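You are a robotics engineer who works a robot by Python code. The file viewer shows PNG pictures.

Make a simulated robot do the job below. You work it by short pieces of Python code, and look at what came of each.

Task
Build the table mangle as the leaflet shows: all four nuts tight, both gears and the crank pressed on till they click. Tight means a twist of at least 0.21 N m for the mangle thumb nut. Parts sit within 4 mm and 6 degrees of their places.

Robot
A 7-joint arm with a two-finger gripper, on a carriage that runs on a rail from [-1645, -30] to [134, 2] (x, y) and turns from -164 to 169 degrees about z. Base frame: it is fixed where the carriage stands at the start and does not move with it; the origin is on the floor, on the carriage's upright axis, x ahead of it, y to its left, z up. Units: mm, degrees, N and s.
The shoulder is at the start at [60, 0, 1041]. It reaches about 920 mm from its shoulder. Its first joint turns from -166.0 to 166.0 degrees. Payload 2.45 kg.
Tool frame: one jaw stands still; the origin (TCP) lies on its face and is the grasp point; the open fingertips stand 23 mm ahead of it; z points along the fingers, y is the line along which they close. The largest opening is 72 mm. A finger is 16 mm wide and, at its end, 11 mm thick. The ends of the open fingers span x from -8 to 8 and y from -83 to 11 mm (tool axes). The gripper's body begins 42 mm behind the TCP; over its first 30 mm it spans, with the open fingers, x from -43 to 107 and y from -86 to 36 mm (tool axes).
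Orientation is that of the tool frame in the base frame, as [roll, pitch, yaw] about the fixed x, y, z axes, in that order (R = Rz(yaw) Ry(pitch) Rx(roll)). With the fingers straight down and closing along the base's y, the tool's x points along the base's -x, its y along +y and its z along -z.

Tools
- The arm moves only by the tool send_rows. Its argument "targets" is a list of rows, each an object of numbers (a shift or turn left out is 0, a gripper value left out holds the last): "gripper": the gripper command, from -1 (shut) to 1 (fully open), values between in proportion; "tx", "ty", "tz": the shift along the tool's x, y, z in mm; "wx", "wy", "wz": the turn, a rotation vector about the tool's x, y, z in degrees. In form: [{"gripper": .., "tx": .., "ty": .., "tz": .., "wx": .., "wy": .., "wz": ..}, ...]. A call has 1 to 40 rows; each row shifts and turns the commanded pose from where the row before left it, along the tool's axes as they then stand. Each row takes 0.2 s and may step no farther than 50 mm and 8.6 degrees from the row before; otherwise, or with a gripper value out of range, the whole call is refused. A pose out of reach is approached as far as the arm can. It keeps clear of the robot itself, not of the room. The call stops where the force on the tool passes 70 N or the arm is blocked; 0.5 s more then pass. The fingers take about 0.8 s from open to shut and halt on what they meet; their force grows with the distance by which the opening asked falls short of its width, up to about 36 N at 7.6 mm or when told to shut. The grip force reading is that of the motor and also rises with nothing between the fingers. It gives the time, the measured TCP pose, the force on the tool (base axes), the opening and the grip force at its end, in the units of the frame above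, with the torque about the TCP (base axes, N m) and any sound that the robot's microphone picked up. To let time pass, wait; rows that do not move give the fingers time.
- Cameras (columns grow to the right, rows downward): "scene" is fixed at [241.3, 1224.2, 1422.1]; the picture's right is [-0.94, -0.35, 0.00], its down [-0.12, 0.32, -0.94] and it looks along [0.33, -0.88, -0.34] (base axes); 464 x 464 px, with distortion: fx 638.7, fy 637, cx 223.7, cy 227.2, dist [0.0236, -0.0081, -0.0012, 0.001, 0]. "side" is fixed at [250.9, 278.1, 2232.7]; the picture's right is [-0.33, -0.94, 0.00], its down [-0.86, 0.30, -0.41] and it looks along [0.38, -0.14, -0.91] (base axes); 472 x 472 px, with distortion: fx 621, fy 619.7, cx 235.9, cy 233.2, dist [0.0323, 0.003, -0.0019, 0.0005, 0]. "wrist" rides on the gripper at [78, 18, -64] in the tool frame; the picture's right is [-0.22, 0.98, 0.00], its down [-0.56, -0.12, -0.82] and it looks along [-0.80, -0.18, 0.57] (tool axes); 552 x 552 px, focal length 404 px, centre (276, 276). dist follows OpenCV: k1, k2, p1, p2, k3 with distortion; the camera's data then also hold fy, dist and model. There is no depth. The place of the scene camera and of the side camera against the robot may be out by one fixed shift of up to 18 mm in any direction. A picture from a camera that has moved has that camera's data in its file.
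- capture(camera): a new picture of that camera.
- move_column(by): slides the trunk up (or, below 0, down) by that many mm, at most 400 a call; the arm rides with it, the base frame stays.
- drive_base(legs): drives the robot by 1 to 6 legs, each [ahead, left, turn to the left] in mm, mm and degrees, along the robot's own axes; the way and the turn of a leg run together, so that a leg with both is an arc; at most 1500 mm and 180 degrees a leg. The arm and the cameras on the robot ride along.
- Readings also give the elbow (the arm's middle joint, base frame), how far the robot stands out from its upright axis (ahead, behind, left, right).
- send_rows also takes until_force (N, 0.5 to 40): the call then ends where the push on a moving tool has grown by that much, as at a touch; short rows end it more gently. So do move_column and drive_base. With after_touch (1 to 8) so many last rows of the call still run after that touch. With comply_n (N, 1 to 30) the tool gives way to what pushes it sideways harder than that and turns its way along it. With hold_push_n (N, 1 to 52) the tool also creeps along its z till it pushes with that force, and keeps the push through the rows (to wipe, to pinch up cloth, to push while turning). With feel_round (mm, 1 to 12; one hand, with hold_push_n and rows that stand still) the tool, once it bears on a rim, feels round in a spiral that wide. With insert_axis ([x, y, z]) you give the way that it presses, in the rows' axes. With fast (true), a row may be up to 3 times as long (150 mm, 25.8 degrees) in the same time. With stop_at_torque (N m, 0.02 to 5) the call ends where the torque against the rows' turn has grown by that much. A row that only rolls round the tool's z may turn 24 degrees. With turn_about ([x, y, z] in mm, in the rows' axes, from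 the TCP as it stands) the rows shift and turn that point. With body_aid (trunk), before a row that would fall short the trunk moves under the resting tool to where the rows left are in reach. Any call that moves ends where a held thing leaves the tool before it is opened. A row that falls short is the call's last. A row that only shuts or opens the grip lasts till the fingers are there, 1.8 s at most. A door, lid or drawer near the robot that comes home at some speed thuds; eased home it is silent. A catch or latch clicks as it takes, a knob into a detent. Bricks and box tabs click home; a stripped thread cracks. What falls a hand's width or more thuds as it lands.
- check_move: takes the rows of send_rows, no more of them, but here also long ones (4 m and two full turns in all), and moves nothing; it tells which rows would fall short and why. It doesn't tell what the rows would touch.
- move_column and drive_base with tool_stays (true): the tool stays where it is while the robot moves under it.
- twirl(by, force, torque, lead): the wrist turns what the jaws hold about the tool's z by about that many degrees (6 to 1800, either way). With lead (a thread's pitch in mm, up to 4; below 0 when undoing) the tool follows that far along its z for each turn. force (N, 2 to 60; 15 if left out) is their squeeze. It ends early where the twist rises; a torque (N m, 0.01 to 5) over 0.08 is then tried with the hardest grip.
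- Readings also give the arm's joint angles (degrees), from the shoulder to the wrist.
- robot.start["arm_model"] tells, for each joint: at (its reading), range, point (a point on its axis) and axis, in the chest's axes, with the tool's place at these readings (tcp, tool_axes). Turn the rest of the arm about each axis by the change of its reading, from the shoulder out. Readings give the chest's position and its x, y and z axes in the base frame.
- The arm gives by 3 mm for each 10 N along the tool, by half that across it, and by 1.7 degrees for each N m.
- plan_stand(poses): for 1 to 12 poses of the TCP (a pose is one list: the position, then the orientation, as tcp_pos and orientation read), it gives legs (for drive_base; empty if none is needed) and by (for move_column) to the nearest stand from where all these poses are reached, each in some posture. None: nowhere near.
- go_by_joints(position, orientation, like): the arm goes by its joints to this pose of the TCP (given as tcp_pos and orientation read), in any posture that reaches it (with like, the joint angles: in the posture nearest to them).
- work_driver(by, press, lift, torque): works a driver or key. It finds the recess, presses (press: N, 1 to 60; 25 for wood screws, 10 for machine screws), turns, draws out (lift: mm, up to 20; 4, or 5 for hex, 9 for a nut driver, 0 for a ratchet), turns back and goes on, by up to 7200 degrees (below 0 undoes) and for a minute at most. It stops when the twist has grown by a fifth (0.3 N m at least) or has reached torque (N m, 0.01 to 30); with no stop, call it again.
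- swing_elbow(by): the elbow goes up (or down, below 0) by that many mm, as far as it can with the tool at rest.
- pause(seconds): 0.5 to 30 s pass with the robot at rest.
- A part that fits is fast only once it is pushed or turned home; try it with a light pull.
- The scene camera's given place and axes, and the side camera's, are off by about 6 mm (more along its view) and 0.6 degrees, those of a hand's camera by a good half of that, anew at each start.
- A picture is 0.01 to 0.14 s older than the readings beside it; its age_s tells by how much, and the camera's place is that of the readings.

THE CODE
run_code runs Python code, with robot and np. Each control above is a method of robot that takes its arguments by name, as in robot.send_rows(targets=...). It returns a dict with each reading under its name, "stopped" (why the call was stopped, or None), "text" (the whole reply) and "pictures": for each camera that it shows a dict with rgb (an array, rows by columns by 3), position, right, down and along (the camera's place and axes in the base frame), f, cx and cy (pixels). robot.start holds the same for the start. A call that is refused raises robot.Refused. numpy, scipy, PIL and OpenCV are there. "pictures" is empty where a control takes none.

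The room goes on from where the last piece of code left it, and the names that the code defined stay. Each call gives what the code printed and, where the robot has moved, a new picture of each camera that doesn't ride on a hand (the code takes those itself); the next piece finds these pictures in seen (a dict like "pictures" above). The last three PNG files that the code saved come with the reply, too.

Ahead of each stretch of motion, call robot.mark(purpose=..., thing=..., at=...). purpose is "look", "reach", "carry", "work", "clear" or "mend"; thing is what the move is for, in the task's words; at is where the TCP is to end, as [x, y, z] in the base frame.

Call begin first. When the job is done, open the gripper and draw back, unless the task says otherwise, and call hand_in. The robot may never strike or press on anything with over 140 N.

Request:
begin()

```text
The code runs in /workdir/runs/start0.
clock: 0.0
tcp_pos: [365.3, -276.4, 1134.8]
orientation: [179.9, 0.1, 180.0]
contact_force: [-0.3, -0.8, 0.6]
ft_torque: [0.0, -0.02, -0.02]
width: 72.1
gripper_force: 0.1
joint angles: [54.1, 10.1, 13.7, 108.3, -23.0, 73.0, -59.6]
elbow: [128.0, -81.8, 1436.8]
trunk travel left (down, up): [-524.0, 66.0]
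robot x, y, heading: [-2.5, 0.4, 0.0]
stands out: [428.0, 1858.0, 228.0, 362.0]
chest position: [0.0, -0.9, 1041.7]
chest axes: [[1.0, 0.0, 0.0], [0.0, 1.0, 0.0], [0.0, 0.0, 1.0]]
at 0 s; pictures: scene, side
```

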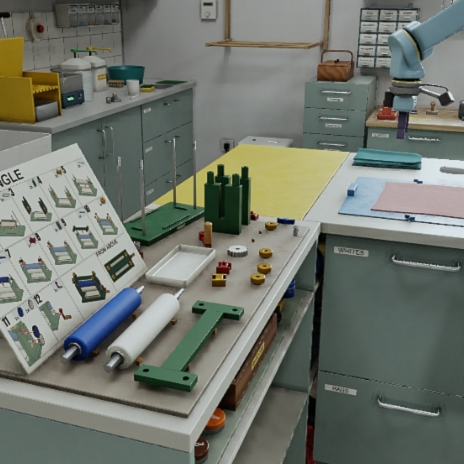

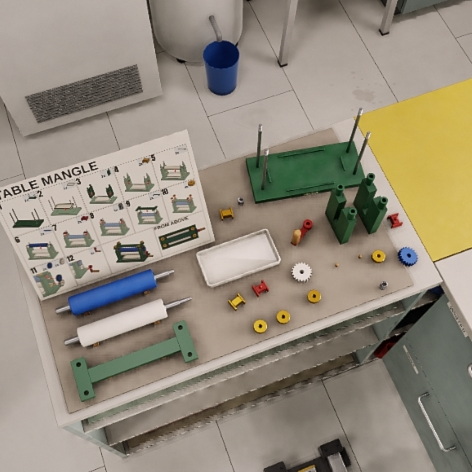

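```python
import numpy as np, cv2, json
from PIL import Image
s=robot.start
for k,v in s.items():
    if k!='pictures': print(k, v)
for k,p in s['pictures'].items():
    print(k,{a:(b if a!='rgb' else b.shape) for a,b in p.items()})
def up(rgb,name,sc=3,box=None):
    if box is not None:
        rgb=rgb[box[1]:box[3],box[0]:box[2]]
    im=cv2.resize(rgb,None,fx=sc,fy=sc,interpolation=cv2.INTER_CUBIC)
    Image.fromarray(im).save(name)
up(s['pictures']['scene']['rgb'],'scene.png',4,(0,130,330,430))
up(s['pictures']['side']['rgb'],'side.png',3,(0,90,450,440))
w=robot.capture(camera='wrist')
print(w.keys())
print(w['text'])
up(w['pictures']['wrist']['rgb'],'wrist.png',2)
```

```text
stopped None
text clock: 0.0
tcp_pos: [365.3, -276.4, 1134.8]
orientation: [179.9, 0.1, 180.0]
contact_force: [-0.3, -0.8, 0.6]
ft_torque: [0.0, -0.02, -0.02]
width: 72.1
gripper_force: 0.1
joint angles: [54.1, 10.1, 13.7, 108.3, -23.0, 73.0, -59.6]
elbow: [128.0, -81.8, 1436.8]
trunk travel left (down, up): [-524.0, 66.0]
robot x, y, heading: [-2.5, 0.4, 0.0]
stands out: [428.0, 1858.0, 228.0, 362.0]
chest position: [0.0, -0.9, 1041.7]
chest axes: [[1.0, 0.0, 0.0], [0.0, 1.0, 0.0], [0.0, 0.0, 1.0]]
clock 0.0
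tcp_pos [365.3, -276.4, 1134.8]
orientation [179.9, 0.1, 180.0]
contact_force [-0.3, -0.8, 0.6]
ft_torque [0.0, -0.02, -0.02]
width 72.1
gripper_force 0.1
joint angles [54.1, 10.1, 13.7, 108.3, -23.0, 73.0, -59.6]
elbow [128.0, -81.8, 1436.8]
trunk travel left (down, up) [-524.0, 66.0]
robot x, y, heading [-2.5, 0.4, 0.0]
stands out [428.0, 1858.0, 228.0, 362.0]
chest position [0.0, -0.9, 1041.7]
chest axes [[1.0, 0.0, 0.0], [0.0, 1.0, 0.0], [0.0, 0.0, 1.0]]
arm_model {'at': [54.08, 10.05, 13.74, 108.26, -23.0, 72.98, -59.58], 'range': [[-164.0, 164.0], [-84.0, 118.0], [-147.0, 147.0], [2.0, 147.0], [-164.0, 164.0], [-164.0, 164.0], [-172.0, 172.0]], 'point': [[60.0, 0.0, -168.4], [60.0, 0.0, 0.0], [72.5, -17.2, 119.9], [130.4, -81.7, 393.2], [214.1, -152.4, 378.2], [364.7, -275.6, 274.7], [364.7, -275.6, 204.7]], 'axis': [[0.0, 0.0, -1.0], [0.8099, 0.5866, 0.0], [0.1024, -0.1414, 0.9846], [0.6495, 0.7592, 0.0415], [0.6834, -0.559, -0.4696], [0.7468, 0.4384, -0.5002], [0.0, -0.0001, -1.0]], 'slides': [False, False, False, False, False, False, False], 'tcp': [364.7, -275.6, 93.1], 'tool_axes': [[-1.0, 0.0, 0.0], [0.0, 1.0, -0.0001], [0.0, -0.0001, -1.0]]}
scene {'position': array([ 241.3, 1224.2, 1422.1]), 'right': array([-0.9368, -0.3498,  0.    ]), 'down': array([-0.1194,  0.3197, -0.94  ]), 'along': array([ 0.3288, -0.8806, -0.3412]), 'f': 638.7, 'cx': 223.7, 'cy': 227.2, 'fy': 637.0, 'dist': array([ 0.0236, -0.0081, -0.0012,  0.001 ,  0.    ]), 'model': 'radial', 'age_s': 0.022, 'rgb': (464, 464, 3)}
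wrist {'position': array([ 286.1, -258.8, 1198.9]), 'right': array([2.187e-01, 9.758e-01, 5.000e-04]), 'down': array([ 0.5585, -0.1255,  0.82  ]), 'along': array([ 0.8002, -0.179 , -0.5724]), 'f': 403.8, 'cx': 276.0, 'cy': 276.0, 'age_s': 0.023, 'rgb': (552, 552, 3)}
side {'position': array([ 250.9,  278.1, 2232.7]), 'right': array([-0.3333, -0.9428,  0.    ]), 'down': array([-0.8609,  0.3044, -0.4077]), 'along': array([ 0.3844, -0.1359, -0.9131]), 'f': 621.0, 'cx': 235.9, 'cy': 233.2, 'fy': 619.7, 'dist': array([ 0.0323,  0.003 , -0.0019,  0.0005,  0.    ]), 'model': 'radial', 'age_s': 0.023, 'rgb': (472, 472, 3)}
dict_keys(['stopped', 'text', 'taken', 'pictures'])
taken
at 0 s; pictures: scene.png, side.png, wrist.png
```

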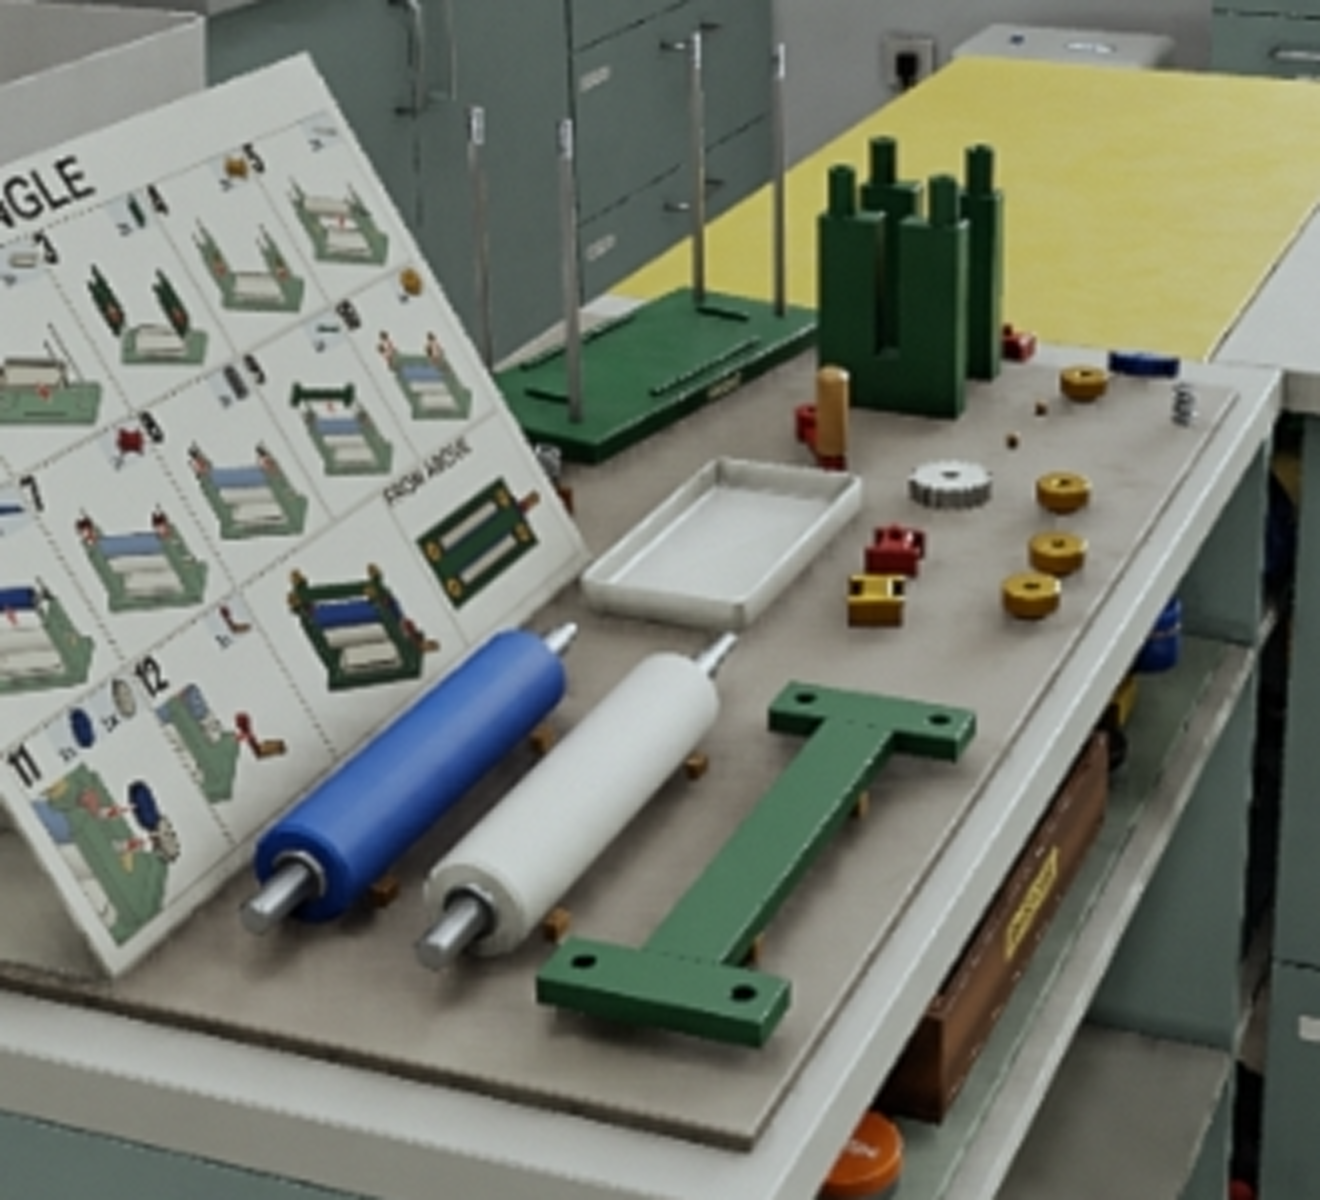

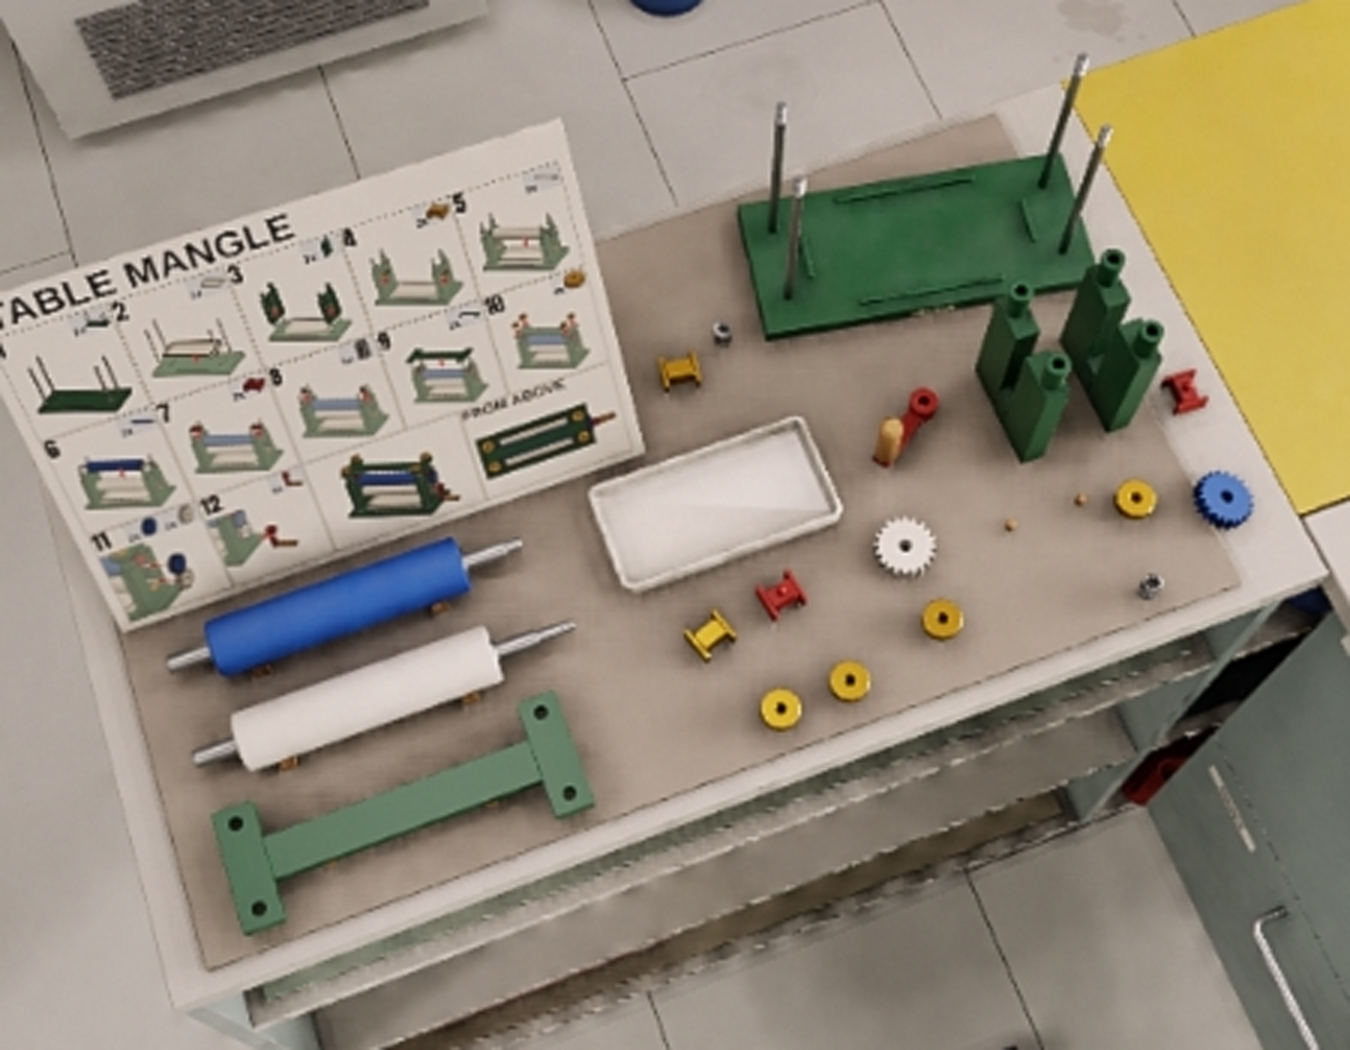

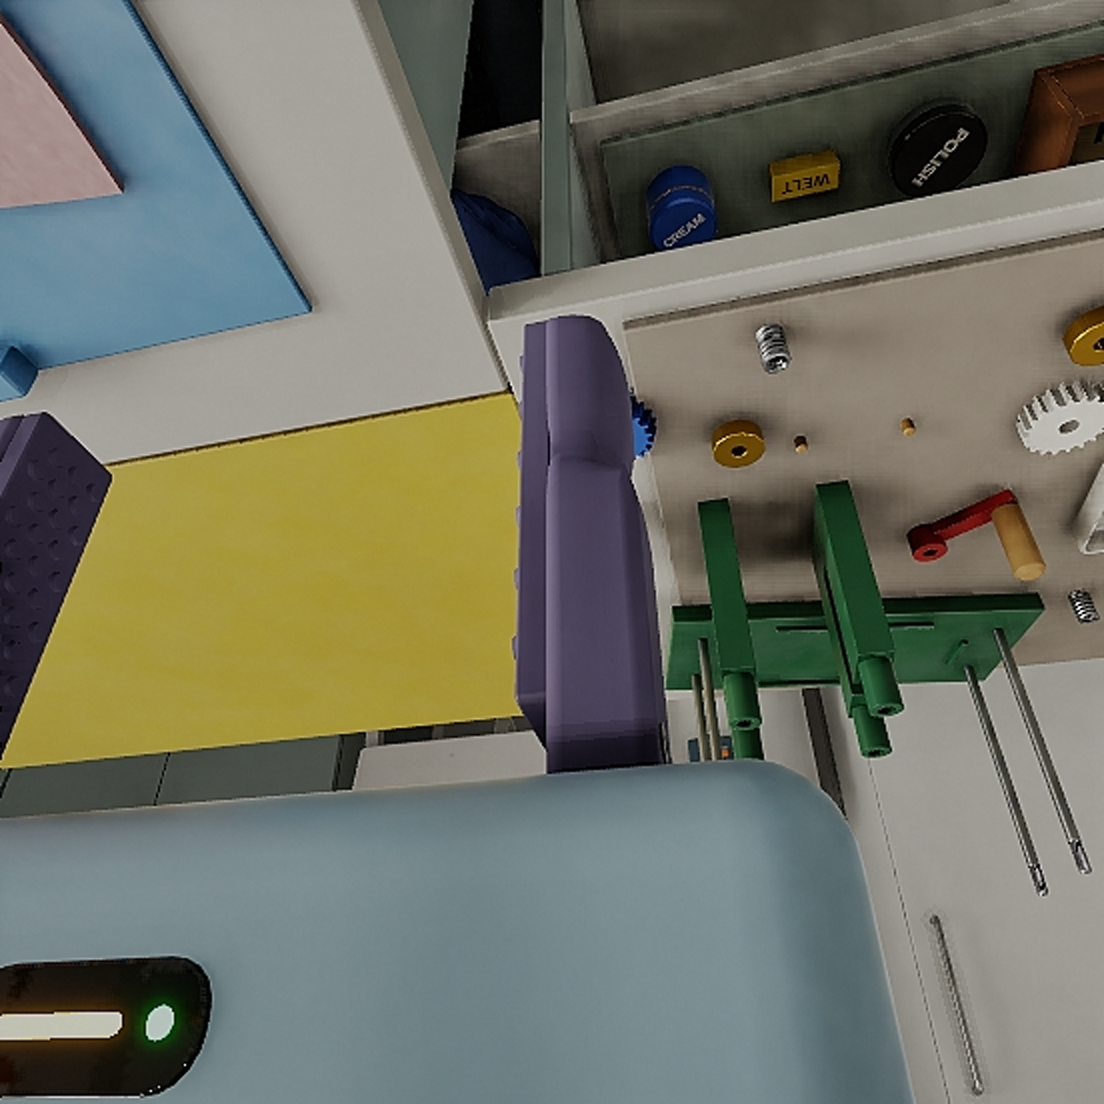

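```python
P=s['pictures']
side=P['side']['rgb']; scene=P['scene']['rgb']
def up(rgb,name,sc=3,box=None,interp=cv2.INTER_LANCZOS4):
    if box is not None:
        rgb=rgb[box[1]:box[3],box[0]:box[2]]
    im=cv2.resize(rgb,None,fx=sc,fy=sc,interpolation=interp)
    Image.fromarray(im).save(name)
up(side,'a.png',7,(0,125,220,305))
up(scene,'b.png',7,(0,140,150,380))
up(side,'c.png',7,(220,100,430,340))
```

```text
at 0 s; pictures: a.png, b.png, c.png
```

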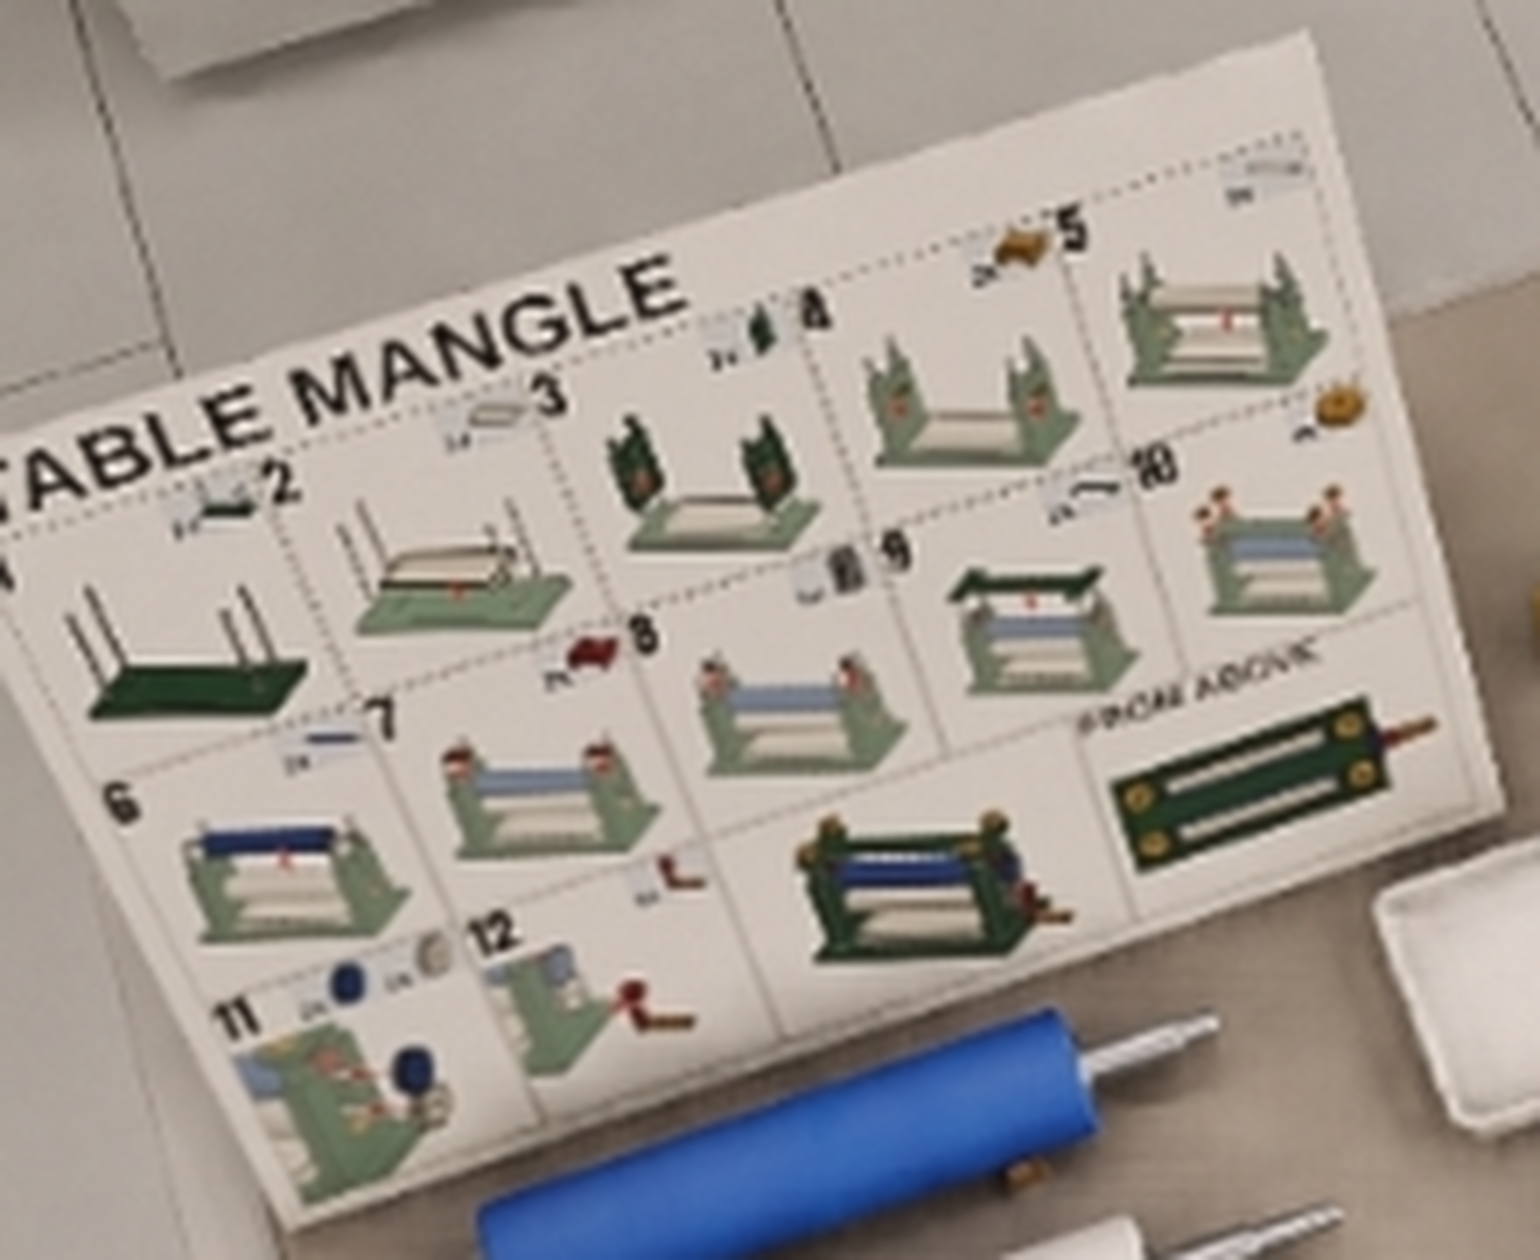

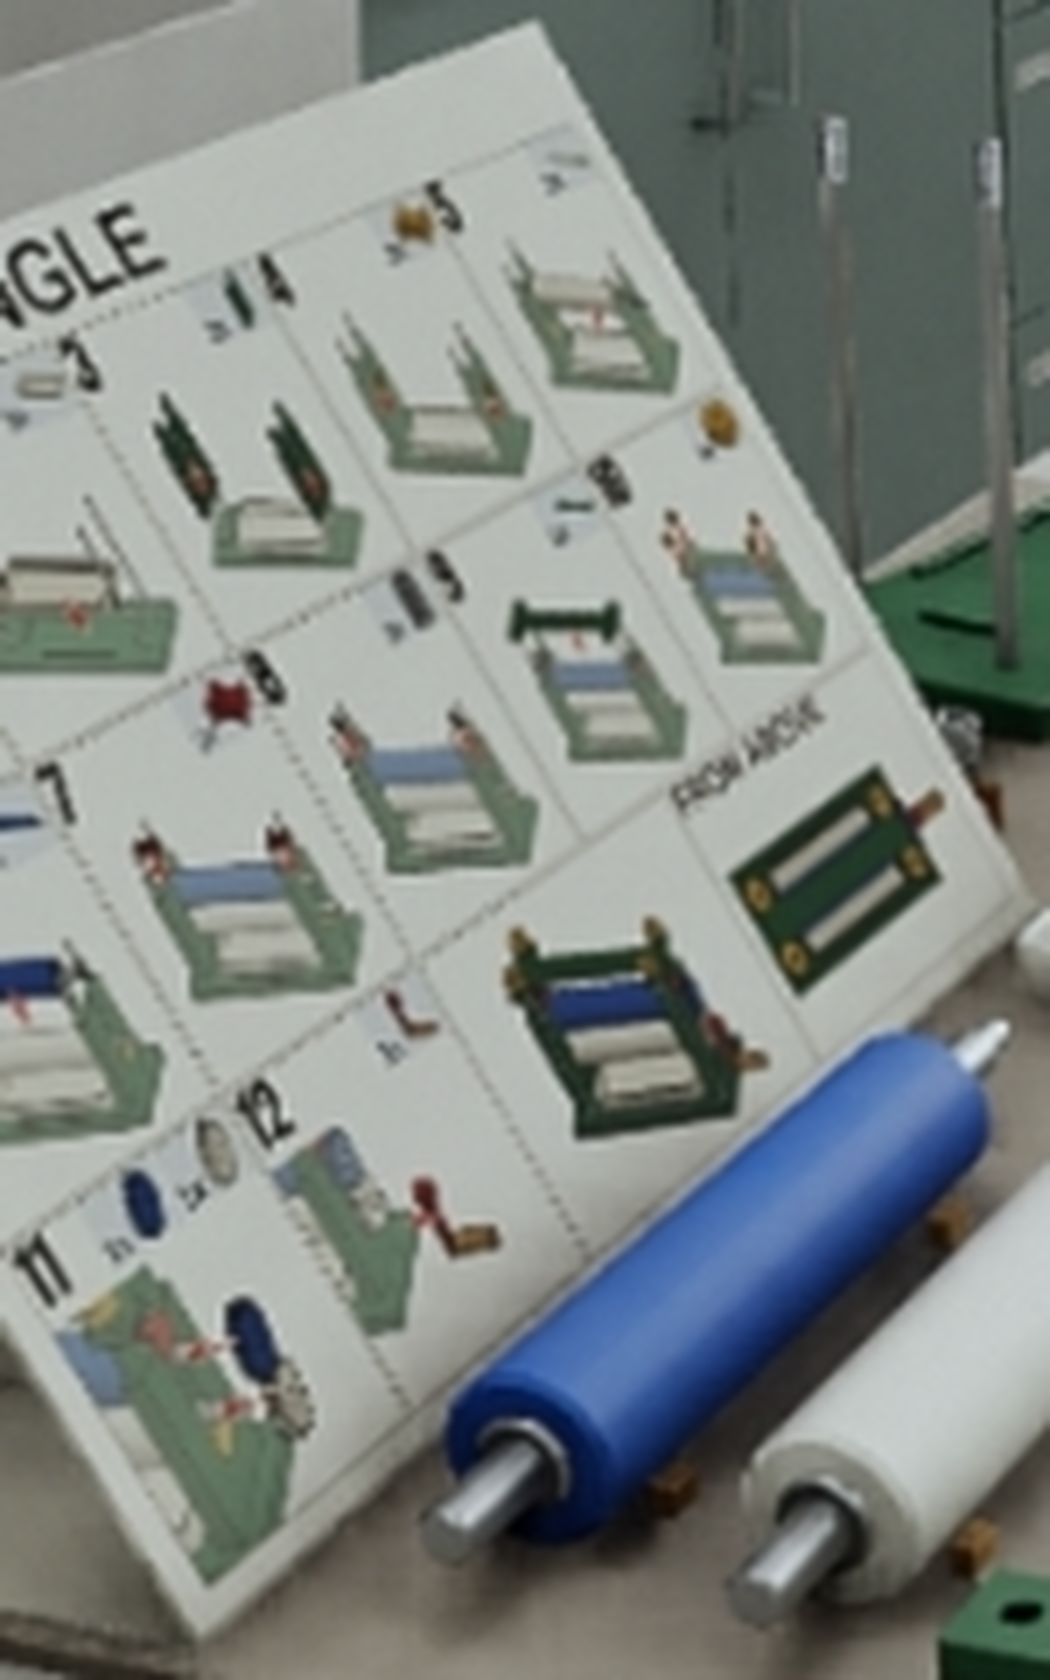

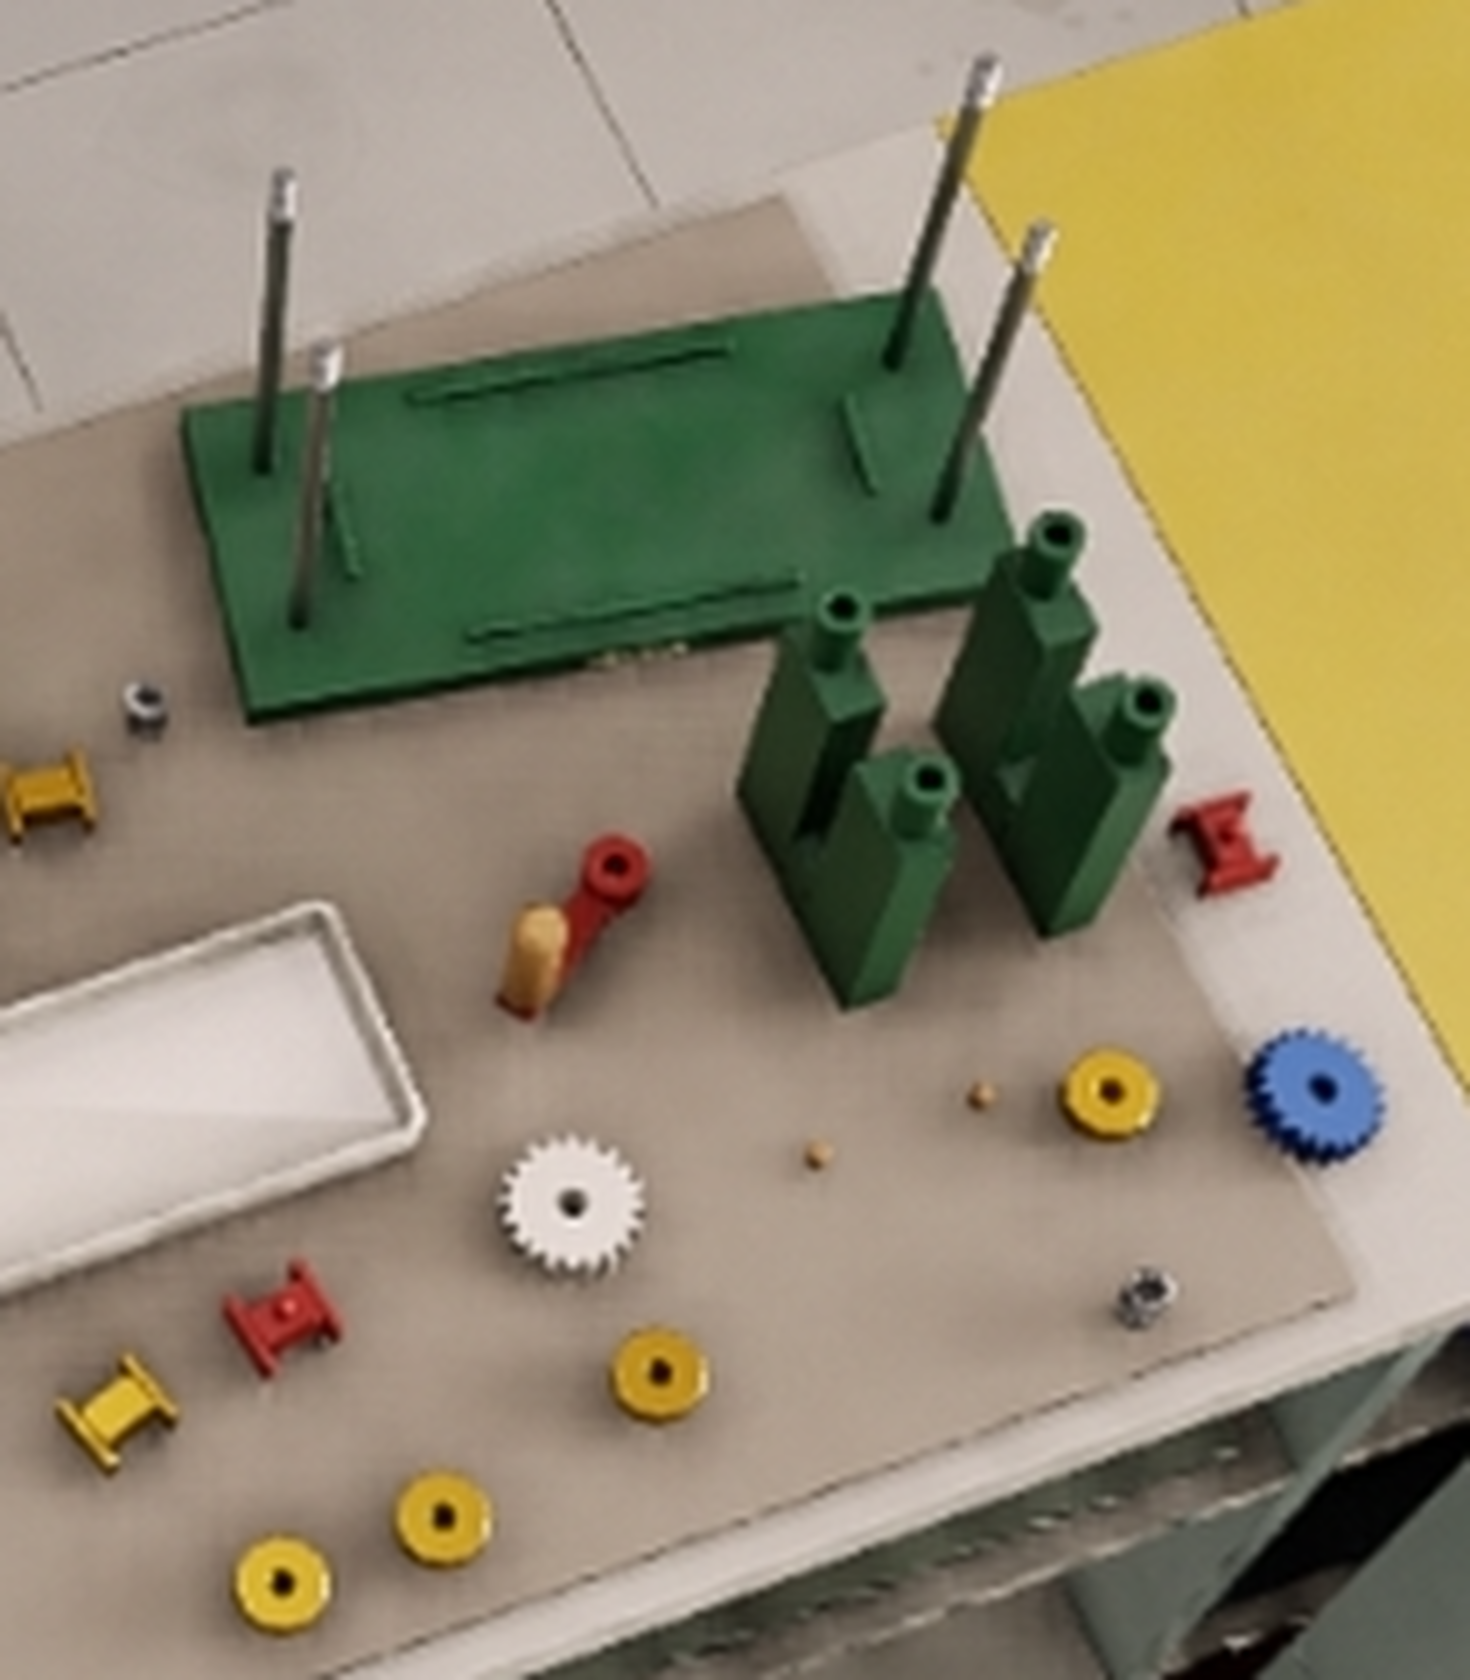

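```python
from scipy.spatial.transform import Rotation as Rot
from scipy.optimize import least_squares
np.set_printoptions(precision=1,suppress=True,linewidth=160)
def camR(c): 
    R=np.array([c['right'],c['down'],c['along']],float)
    u,_,vt=np.linalg.svd(R); return u@vt
def proj(c,X):
    X=np.atleast_2d(np.array(X,float))
    p=(X-np.array(c['position']))@camR(c).T
    x=p[:,0]/p[:,2]; y=p[:,1]/p[:,2]
    if 'dist' in c:
        k1,k2,p1,p2,k3=c['dist']; r2=x*x+y*y; rad=1+k1*r2+k2*r2*r2+k3*r2**3
        x,y=x*rad+2*p1*x*y+p2*(r2+2*x*x), y*rad+p1*(r2+2*y*y)+2*p2*x*y
    return np.stack([c['f']*x+c['cx'],c.get('fy',c['f'])*y+c['cy']],1)
def ray(c,uv):
    x=(uv[0]-c['cx'])/c['f']; y=(uv[1]-c['cy'])/c.get('fy',c['f'])
    if 'dist' in c:
        k1,k2,p1,p2,k3=c['dist']; x0,y0=x,y
        for _ in range(8):
            r2=x*x+y*y; rad=1+k1*r2+k2*r2*r2+k3*r2**3
            x,y=(x0-2*p1*x*y-p2*(r2+2*x*x))/rad,(y0-p1*(r2+2*y*y)-2*p2*x*y)/rad
    d=camR(c).T@np.array([x,y,1.]); return np.array(c['position'],float),d/np.linalg.norm(d)
def onz(c,uv,z):
    o,d=ray(c,uv); return o+d*(z-o[2])/d[2]
def tri(obs):
    A=np.zeros((3,3));b=np.zeros(3)
    rs=[ray(c,uv) for c,uv in obs]
    for o,d in rs:
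        M=np.eye(3)-np.outer(d,d);A+=M;b+=M@o
    X=np.linalg.solve(A,b)
    return X,[float(round(np.linalg.norm(np.cross(X-o,d)),1)) for o,d in rs]
S0=P['scene'];D0=P['side'];W0=P['wrist']
# helper: px from a zoomed crop
def zp(x,y,sc,x0=0,y0=0): return ((x+0.5)/sc-0.5+x0,(y+0.5)/sc-0.5+y0)
sc_=lambda x,y: zp(x,y,4,0,130)
sd3=lambda x,y: zp(x,y,3,0,90)
sd7=lambda x,y: zp(x,y,7,220,100)
wr=lambda x,y: zp(x,y,2)
pts={
'rodLF_top':[(S0,sc_(566,120)),(D0,sd7(328,347)),(W0,wr(1086,870))],
'rodLB_top':[(S0,sc_(476,110)),(D0,sd7(285,177)),(W0,wr(1042,891))],
'rodRF_top':[(S0,sc_(779,45)),(D0,sd7(1044,228))],
'rodRB_top':[(S0,sc_(697,33)),(D0,sd7(989,62))],
'rodLF_bot':[(S0,sc_(576,419)),(D0,sd7(298,625)),(W0,wr(1000,631))],
'rodRF_bot':[(S0,sc_(779,314)),(D0,sd7(940,518)),(W0,wr(703,640))],
'rodRB_bot':[(S0,sc_(700,303)),(D0,sd7(892,366))],
'wgear':[(S0,sc_(950,473)),(D0,sd7(572,1203)),(W0,wr(1069,427))],
'nut4':[(S0,sc_(1084,375)),(D0,sd7(1111,1090)),(W0,wr(739,451))],
'nut3':[(S0,sc_(1063,484)),(D0,sd7(660,1371))],
'nut2':[(S0,sc_(1057,543)),(D0,sd7(443,1516))],
'nut1':[(S0,sc_(1031,586)),(D0,sd7(282,1581))],
'ch1F':[(S0,sc_(943,179)),(D0,sd7(930,779)),(W0,wr(885,709))],
'ch1B':[(S0,sc_(842,169)),(D0,sd7(842,606)),(W0,wr(876,750))],
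'ch2F':[(S0,sc_(980,148)),(D0,sd7(1149,702)),(W0,wr(746,722))],
'ch2B':[(S0,sc_(882,141)),(D0,sd7(1059,532))],
'crankhub':[(S0,sc_(808,409)),(D0,sd7(616,864)),(W0,wr(930,551))],
'crankhandle':[(S0,sc_(832,371)),(D0,sd7(541,925)),(W0,wr(1030,570))],
'brLF':[(S0,sc_(743,992)),(D0,sd3(259,908))],
'brLB':[(S0,sc_(583,961)),(D0,sd3(236,823))],
'brRF':[(S0,sc_(939,719)),(D0,sd3(569,793))],
'brRB':[(S0,sc_(804,698)),(D0,sd3(541,712))],
'matFL':[(S0,sc_(752,1138)),(D0,sd3(208,967))],
'matFR':[(S0,sc_(1238,385)),(D0,sd7(1354,1294)),(W0,wr(624,328))],
'wrL':[(S0,sc_(430,953)),(D0,sd3(196,758))],
'wrR':[(S0,sc_(733,638)),(D0,sd3(575,626))],
'brL':[(S0,sc_(255,917)),(D0,sd3(168,664))],
'brR':[(S0,sc_(573,628)),(D0,sd3(522,545))],
'leafTR':[(S0,sc_(305,53)),(D0,sd3(561,118))],
'leafBR':[(S0,sc_(590,557)),(D0,sd3(644,454))],
'leafBL':[(S0,sc_(115,978)),(D0,sd3(126,632))],
'peg1':[(S0,sc_(1012,438)),(D0,sd7(819,1153)),(W0,wr(909,430))],
'peg2':[(S0,sc_(1041,406)),(D0,sd7(983,1093)),(W0,wr(801,447))],
}
for k,o in pts.items():
    print(k,*tri(o[:2]), *(tri(o) if len(o)>2 else ''))
```

```text
rodLF_top [ 904.9  -23.2 1075.3] [0.2, 0.2] [ 910.4  -31.2 1067.9] [5.1, 5.9, 5.2]
rodLB_top [ 968.3  -33.  1073.6] [0.5, 0.5] [ 974.5  -41.6 1066.4] [4.6, 6.5, 5.3]
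rodRF_top [ 871.  -250.1 1074.5] [0.4, 0.4]
rodRB_top [ 932.6 -258.8 1076.1] [0.1, 0.1]
rodLF_bot [904.8 -20.2 896.4] [1.0, 1.0] [910.9 -29.8 886.6] [5.6, 7.2, 6.0]
rodRF_bot [ 871.4 -248.   894.3] [2.1, 2.1] [ 876.5 -260.   884.9] [5.9, 7.5, 6.3]
rodRB_bot [ 934.3 -258.1  892.1] [1.0, 1.0]
wgear [676.4 -31.2 890.1] [1.6, 1.6] [679.8 -40.3 880.3] [6.1, 6.5, 5.8]
nut4 [ 653.4 -215.   890.2] [1.0, 1.0] [ 655.8 -224.7  882.1] [4.7, 6.3, 5.3]
nut3 [612.3 -36.3 890.7] [1.1, 1.1]
nut2 [590.   47.8 892.6] [1.2, 1.2]
nut1 [586.8 103.5 892.2] [0.8, 0.8]
ch1F [ 726.6 -157.  1023.8] [0.9, 0.9] [ 730.2 -166.  1016.9] [4.4, 6.0, 4.9]
ch1B [ 790.8 -155.3 1024.5] [0.4, 0.4] [ 794.9 -164.4 1016.9] [4.8, 6.0, 5.1]
ch2F [ 728.5 -231.6 1024.3] [1.2, 1.2] [ 731.8 -241.2 1017.2] [4.8, 6.0, 5.0]
ch2B [ 793.3 -230.9 1023.2] [0.9, 0.9]
crankhub [785.6 -90.3 893.3] [2.5, 2.5] [789.7 -99.9 883.2] [7.0, 6.3, 6.1]
crankhandle [754.5 -47.5 935.9] [0.7, 0.7] [758.6 -56.7 925.7] [6.5, 6.3, 6.2]
brLF [570.6 499.5 901.6] [0.5, 0.5]
brLB [634.4 500.8 901.1] [0.5, 0.5]
brRF [576.3 270.4 900.1] [1.0, 1.0]
brRB [640.3 271.5 899.6] [1.0, 1.0]
matFL [547.8 546.6 877.3] [0.3, 0.3]
matFR [ 565.9 -263.8  877.8] [2.3, 2.3] [ 567.2 -276.8  867.3] [7.1, 7.9, 7.6]
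wrL [689.7 516.7 901.8] [0.3, 0.3]
wrR [694.6 227.9 900.8] [0.9, 0.9]
brL [764.5 519.6 903.1] [0.6, 0.6]
brR [769.3 246.2 901.8] [0.9, 0.9]
leafTR [ 968.6  132.9 1140.8] [0.0, 0.0]
leafBR [818.1 132.7 884.2] [1.6, 1.6]
leafBL [808.4 547.7 883.2] [0.3, 0.3]
peg1 [ 668.  -117.3  881.3] [1.3, 1.3] [ 670.9 -126.4  872.5] [5.3, 6.1, 5.3]
peg2 [ 669.5 -177.8  880.4] [1.0, 1.0] [ 672.2 -187.4  872. ] [4.8, 6.3, 5.3]
at 0 s; pictures: none, as the robot has not moved
```

```python
def ps(poses):
    try:
        r=robot.plan_stand(poses=poses); print({k:v for k,v in r.items() if k not in('pictures',)})
    except Exception as e: print('ERR',e)
for p in [(910,-35),(975,-45),(877,-262),(939,-270),(850,-200),(820,-260),(700,400)]:
    print(p); ps([[p[0],p[1],1060,180,0,180]])
for p in [(975,-45),(939,-270)]:
  for t in (10,20,30):
    R=Rot.from_euler('y',-t,degrees=True)*Rot.from_euler('xyz',[180,0,180],degrees=True)
    print(p,t,R.as_matrix()[:,2]*100); ps([[p[0],p[1],1060]+list(R.as_euler('xyz',degrees=True))])
# estimate the fixed cameras' common shift against the wrist view
def res(sh):
    r=[]
    for k,o in pts.items():
        if len(o)==3:
            X,_=tri(o[:2]); r+=list(proj(W0,X+sh)[0]-np.array(o[2][1]))
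    return r
f=least_squares(res,np.zeros(3)); print(f.x,np.array(f.fun))
```

```text
(910, -35)
{'stopped': None, 'text': 'legs: None\nby: None', 'legs': None, 'by': None}
(975, -45)
{'stopped': None, 'text': 'legs: None\nby: None', 'legs': None, 'by': None}
(877, -262)
{'stopped': None, 'text': 'legs: None\nby: None', 'legs': None, 'by': None}
(939, -270)
{'stopped': None, 'text': 'legs: None\nby: None', 'legs': None, 'by': None}
(850, -200)
{'stopped': None, 'text': 'legs: None\nby: None', 'legs': None, 'by': None}
(820, -260)
{'stopped': None, 'text': 'legs: None\nby: None', 'legs': None, 'by': None}
(700, 400)
{'stopped': None, 'text': 'legs: [[131.7, 2.4, 0.0]]\nby: 0.0', 'legs': [[131.7, 2.4, 0.0]], 'by': 0.0}
(975, -45) 10 [ 17.4   0.  -98.5]
{'stopped': None, 'text': 'legs: None\nby: None', 'legs': None, 'by': None}
(975, -45) 20 [ 34.2   0.  -94. ]
{'stopped': None, 'text': 'legs: None\nby: None', 'legs': None, 'by': None}
(975, -45) 30 [ 50.    0.  -86.6]
{'stopped': None, 'text': 'legs: None\nby: None', 'legs': None, 'by': None}
(939, -270) 10 [ 17.4   0.  -98.5]
{'stopped': None, 'text': 'legs: None\nby: None', 'legs': None, 'by': None}
(939, -270) 20 [ 34.2   0.  -94. ]
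{'stopped': None, 'text': 'legs: None\nby: None', 'legs': None, 'by': None}
(939, -270) 30 [ 50.    0.  -86.6]
{'stopped': None, 'text': 'legs: None\nby: None', 'legs': None, 'by': None}
[ -4.5 -16.3  -7.3] [-0.   0.7  0.4  0.1  1.6 -0.   0.9 -0.3  1.3 -0.1 -1.4 -1.2 -1.5 -1.5 -1.1 -0.1 -1.9 -0.8  0.4  1.3  1.1  2.   2.7  1.7 -0.9 -0.6 -1.1 -1. ]
at 0 s; pictures: scene, side
```

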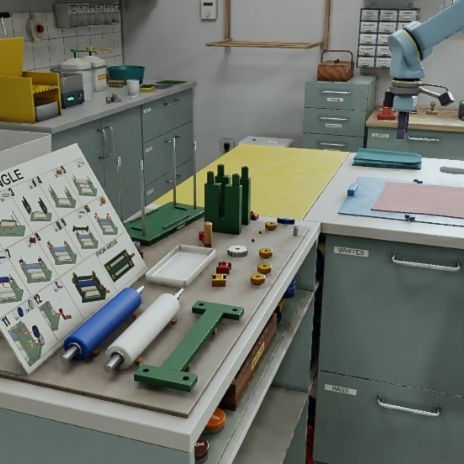

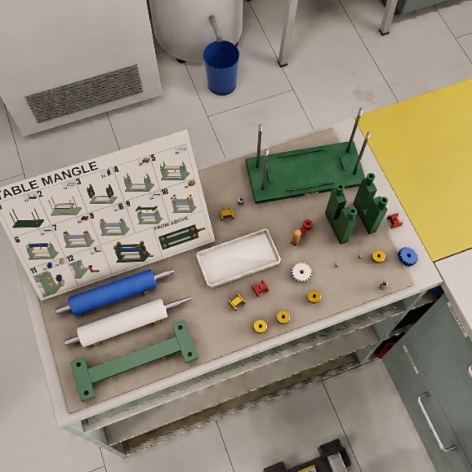

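```python
def okp(p,R):
    r=robot.plan_stand(poses=[list(map(float,p))+list(map(float,R.as_euler('xyz',degrees=True)))])
    return r['legs'] is not None,(r['legs'],r['by'])
DOWN=Rot.from_euler('xyz',[180,0,180],degrees=True)
for z in (1060,900):
  for y in (0,-260):
    lo,hi=700,960
    for i in range(6):
        m=(lo+hi)/2
        ok,inf=okp((m,y,z),DOWN)
        if ok: lo=m;last=inf
        else: hi=m
    print(z,y,lo,last,np.hypot(lo-134,y-2))
```

```text
1060 0 858.4375 ([[131.7, 2.4, 0.0]], 0.0) 724.4402607574002
1060 -260 809.6875 ([[131.7, 2.4, 0.0], [0.0, 0.0, -15.0]], 0.0) 724.7051798188351
900 0 886.875 ([[131.7, 2.4, 0.0]], 0.0) 752.8776564787934
900 -260 838.125 ([[131.7, 2.4, 0.0], [0.0, 0.0, -15.0]], 0.0) 751.2895684255172
at 0 s; pictures: scene, side
```

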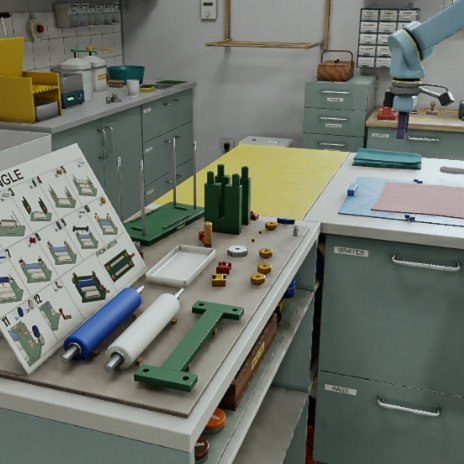

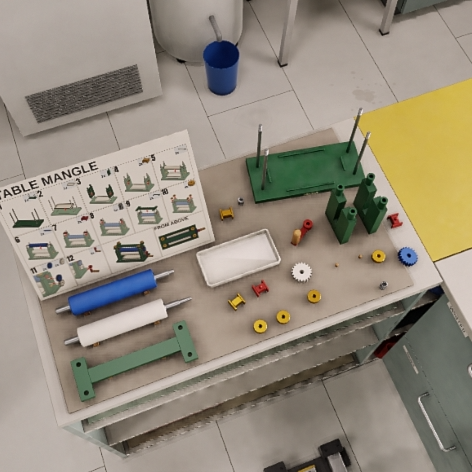

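```python
AM=s['arm_model']
q0=np.array(AM['at']);PT=np.array(AM['point']);AX=np.array(AM['axis']);AX/=np.linalg.norm(AX,axis=1)[:,None]
RNG=np.array(AM['range'])
def fk(q,allpts=False):
    R=np.eye(3);t=np.zeros(3);out=[]
    for i in range(7):
        out.append(R@PT[i]+t)
        Ri=Rot.from_rotvec(AX[i]*np.radians(q[i]-q0[i])).as_matrix()
        t=R@(PT[i]-Ri@PT[i])+t; R=R@Ri
    p=R@np.array(AM['tcp'])+t; Rt=R@np.array(AM['tool_axes']).T
    return (p,Rt,np.array(out)) if allpts else (p,Rt)
for a in (2,10,15,20,30,40,60,90,108,147):
    q=q0.copy();q[3]=a
    p,R,o=fk(q,True); print(a,np.linalg.norm(o[5]-o[1]))
p,R,o=fk(np.zeros(7),True);print(p,R*100,o)
# straight ahead from the present stand, fingers down
for d in (300,340,360,380,400,420):
    r=robot.check_move(targets=[dict(ty=276,tx=-d,tz=200)]); print(d,r['text'])
```

```text
2 731.3005128658663
10 733.9976451909113
15 733.8898820681559
20 732.4022908537893
30 725.3020915358554
40 712.7531462016257
60 671.7492868520463
90 573.2444133106981
108 495.437858961504
147 291.4283430123062
[ 60.1   0.1 911.7] [[100.   0.   0.]
 [ -0. 100.  -0.]
 [ -0.   0. 100.]] [[  60.     0.  -168.4]
 [  60.     0.     0. ]
 [  60.     0.   121.8]
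 [  98.3    0.   405.9]
 [  60.1    0.1  509.7]
 [  60.1    0.1  730.1]
 [  60.1    0.   800.1]]
300 every row is in reach
340 every row is in reach
360 every row is in reach
380 every row is in reach
400 every row is in reach
420 every row is in reach
at 0 s; pictures: scene, side
```

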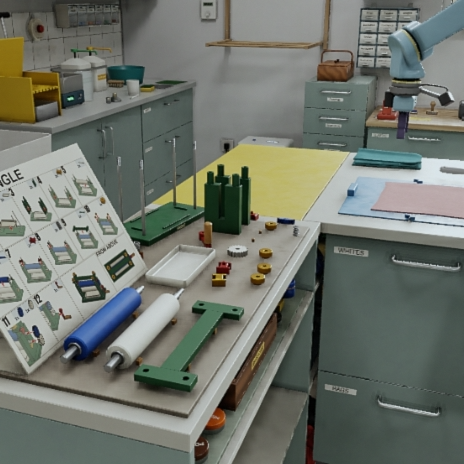

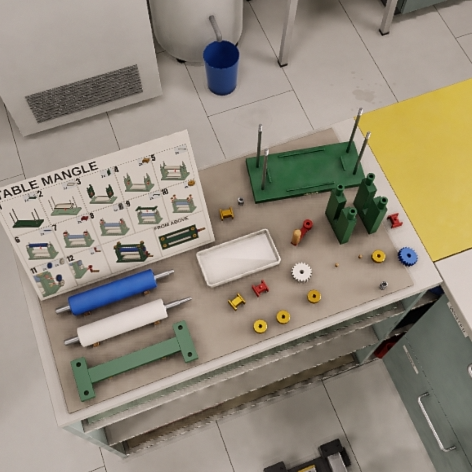

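```python
SH=np.array([-4.5,-16.3,-7.3])
def shifted(c,sh=None):
    c=dict(c); c['position']=np.array(c['position'])+(SH if sh is None else sh); return c
def ortho(c,z,x0,x1,y0,y1,res=1.0,grid=50,name=None,marks=()):
    xs=np.arange(x1,x0,-res); ys=np.arange(y1,y0,-res)
    YY,XX=np.meshgrid(ys,xs)
    uv=proj(c,np.stack([XX.ravel(),YY.ravel(),np.full(XX.size,z)],1)).astype(np.float32)
    im=cv2.remap(c['rgb'],uv[:,0].reshape(XX.shape),uv[:,1].reshape(XX.shape),cv2.INTER_CUBIC)
    im=np.ascontiguousarray(im)
    if grid:
        ov=im.copy()
        for x in np.arange(np.ceil(x0/grid)*grid,x1,grid):
            r=int(round((x1-x)/res)); cv2.line(ov,(0,r),(im.shape[1],r),(0,255,255),1); cv2.putText(im,'%d'%x,(2,r-3),0,0.45,(255,0,0),1); cv2.putText(ov,'%d'%x,(2,r-3),0,0.45,(255,0,0),1)
        for y in np.arange(np.ceil(y0/grid)*grid,y1,grid):
            r=int(round((y1-y)/res)); cv2.line(ov,(r,0),(r,im.shape[0]),(0,255,255),1); cv2.putText(im,'%d'%y,(r+2,12),0,0.45,(255,0,0),1); cv2.putText(ov,'%d'%y,(r+2,12),0,0.45,(255,0,0),1)
        im=cv2.addWeighted(im,0.7,ov,0.3,0)
    for m in marks:
        cv2.drawMarker(im,(int(round((y1-m[1])/res)),int(round((x1-m[0])/res))),(255,0,255),cv2.MARKER_CROSS,14,1)
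    if name: Image.fromarray(im).save(name)
    return im
ortho(shifted(D0),876,480,1080,-420,600,0.6,name='a.png')
up(scene,'b.png',9,(370,0,464,150))
```

```text
at 0 s; pictures: a.png, b.png
```

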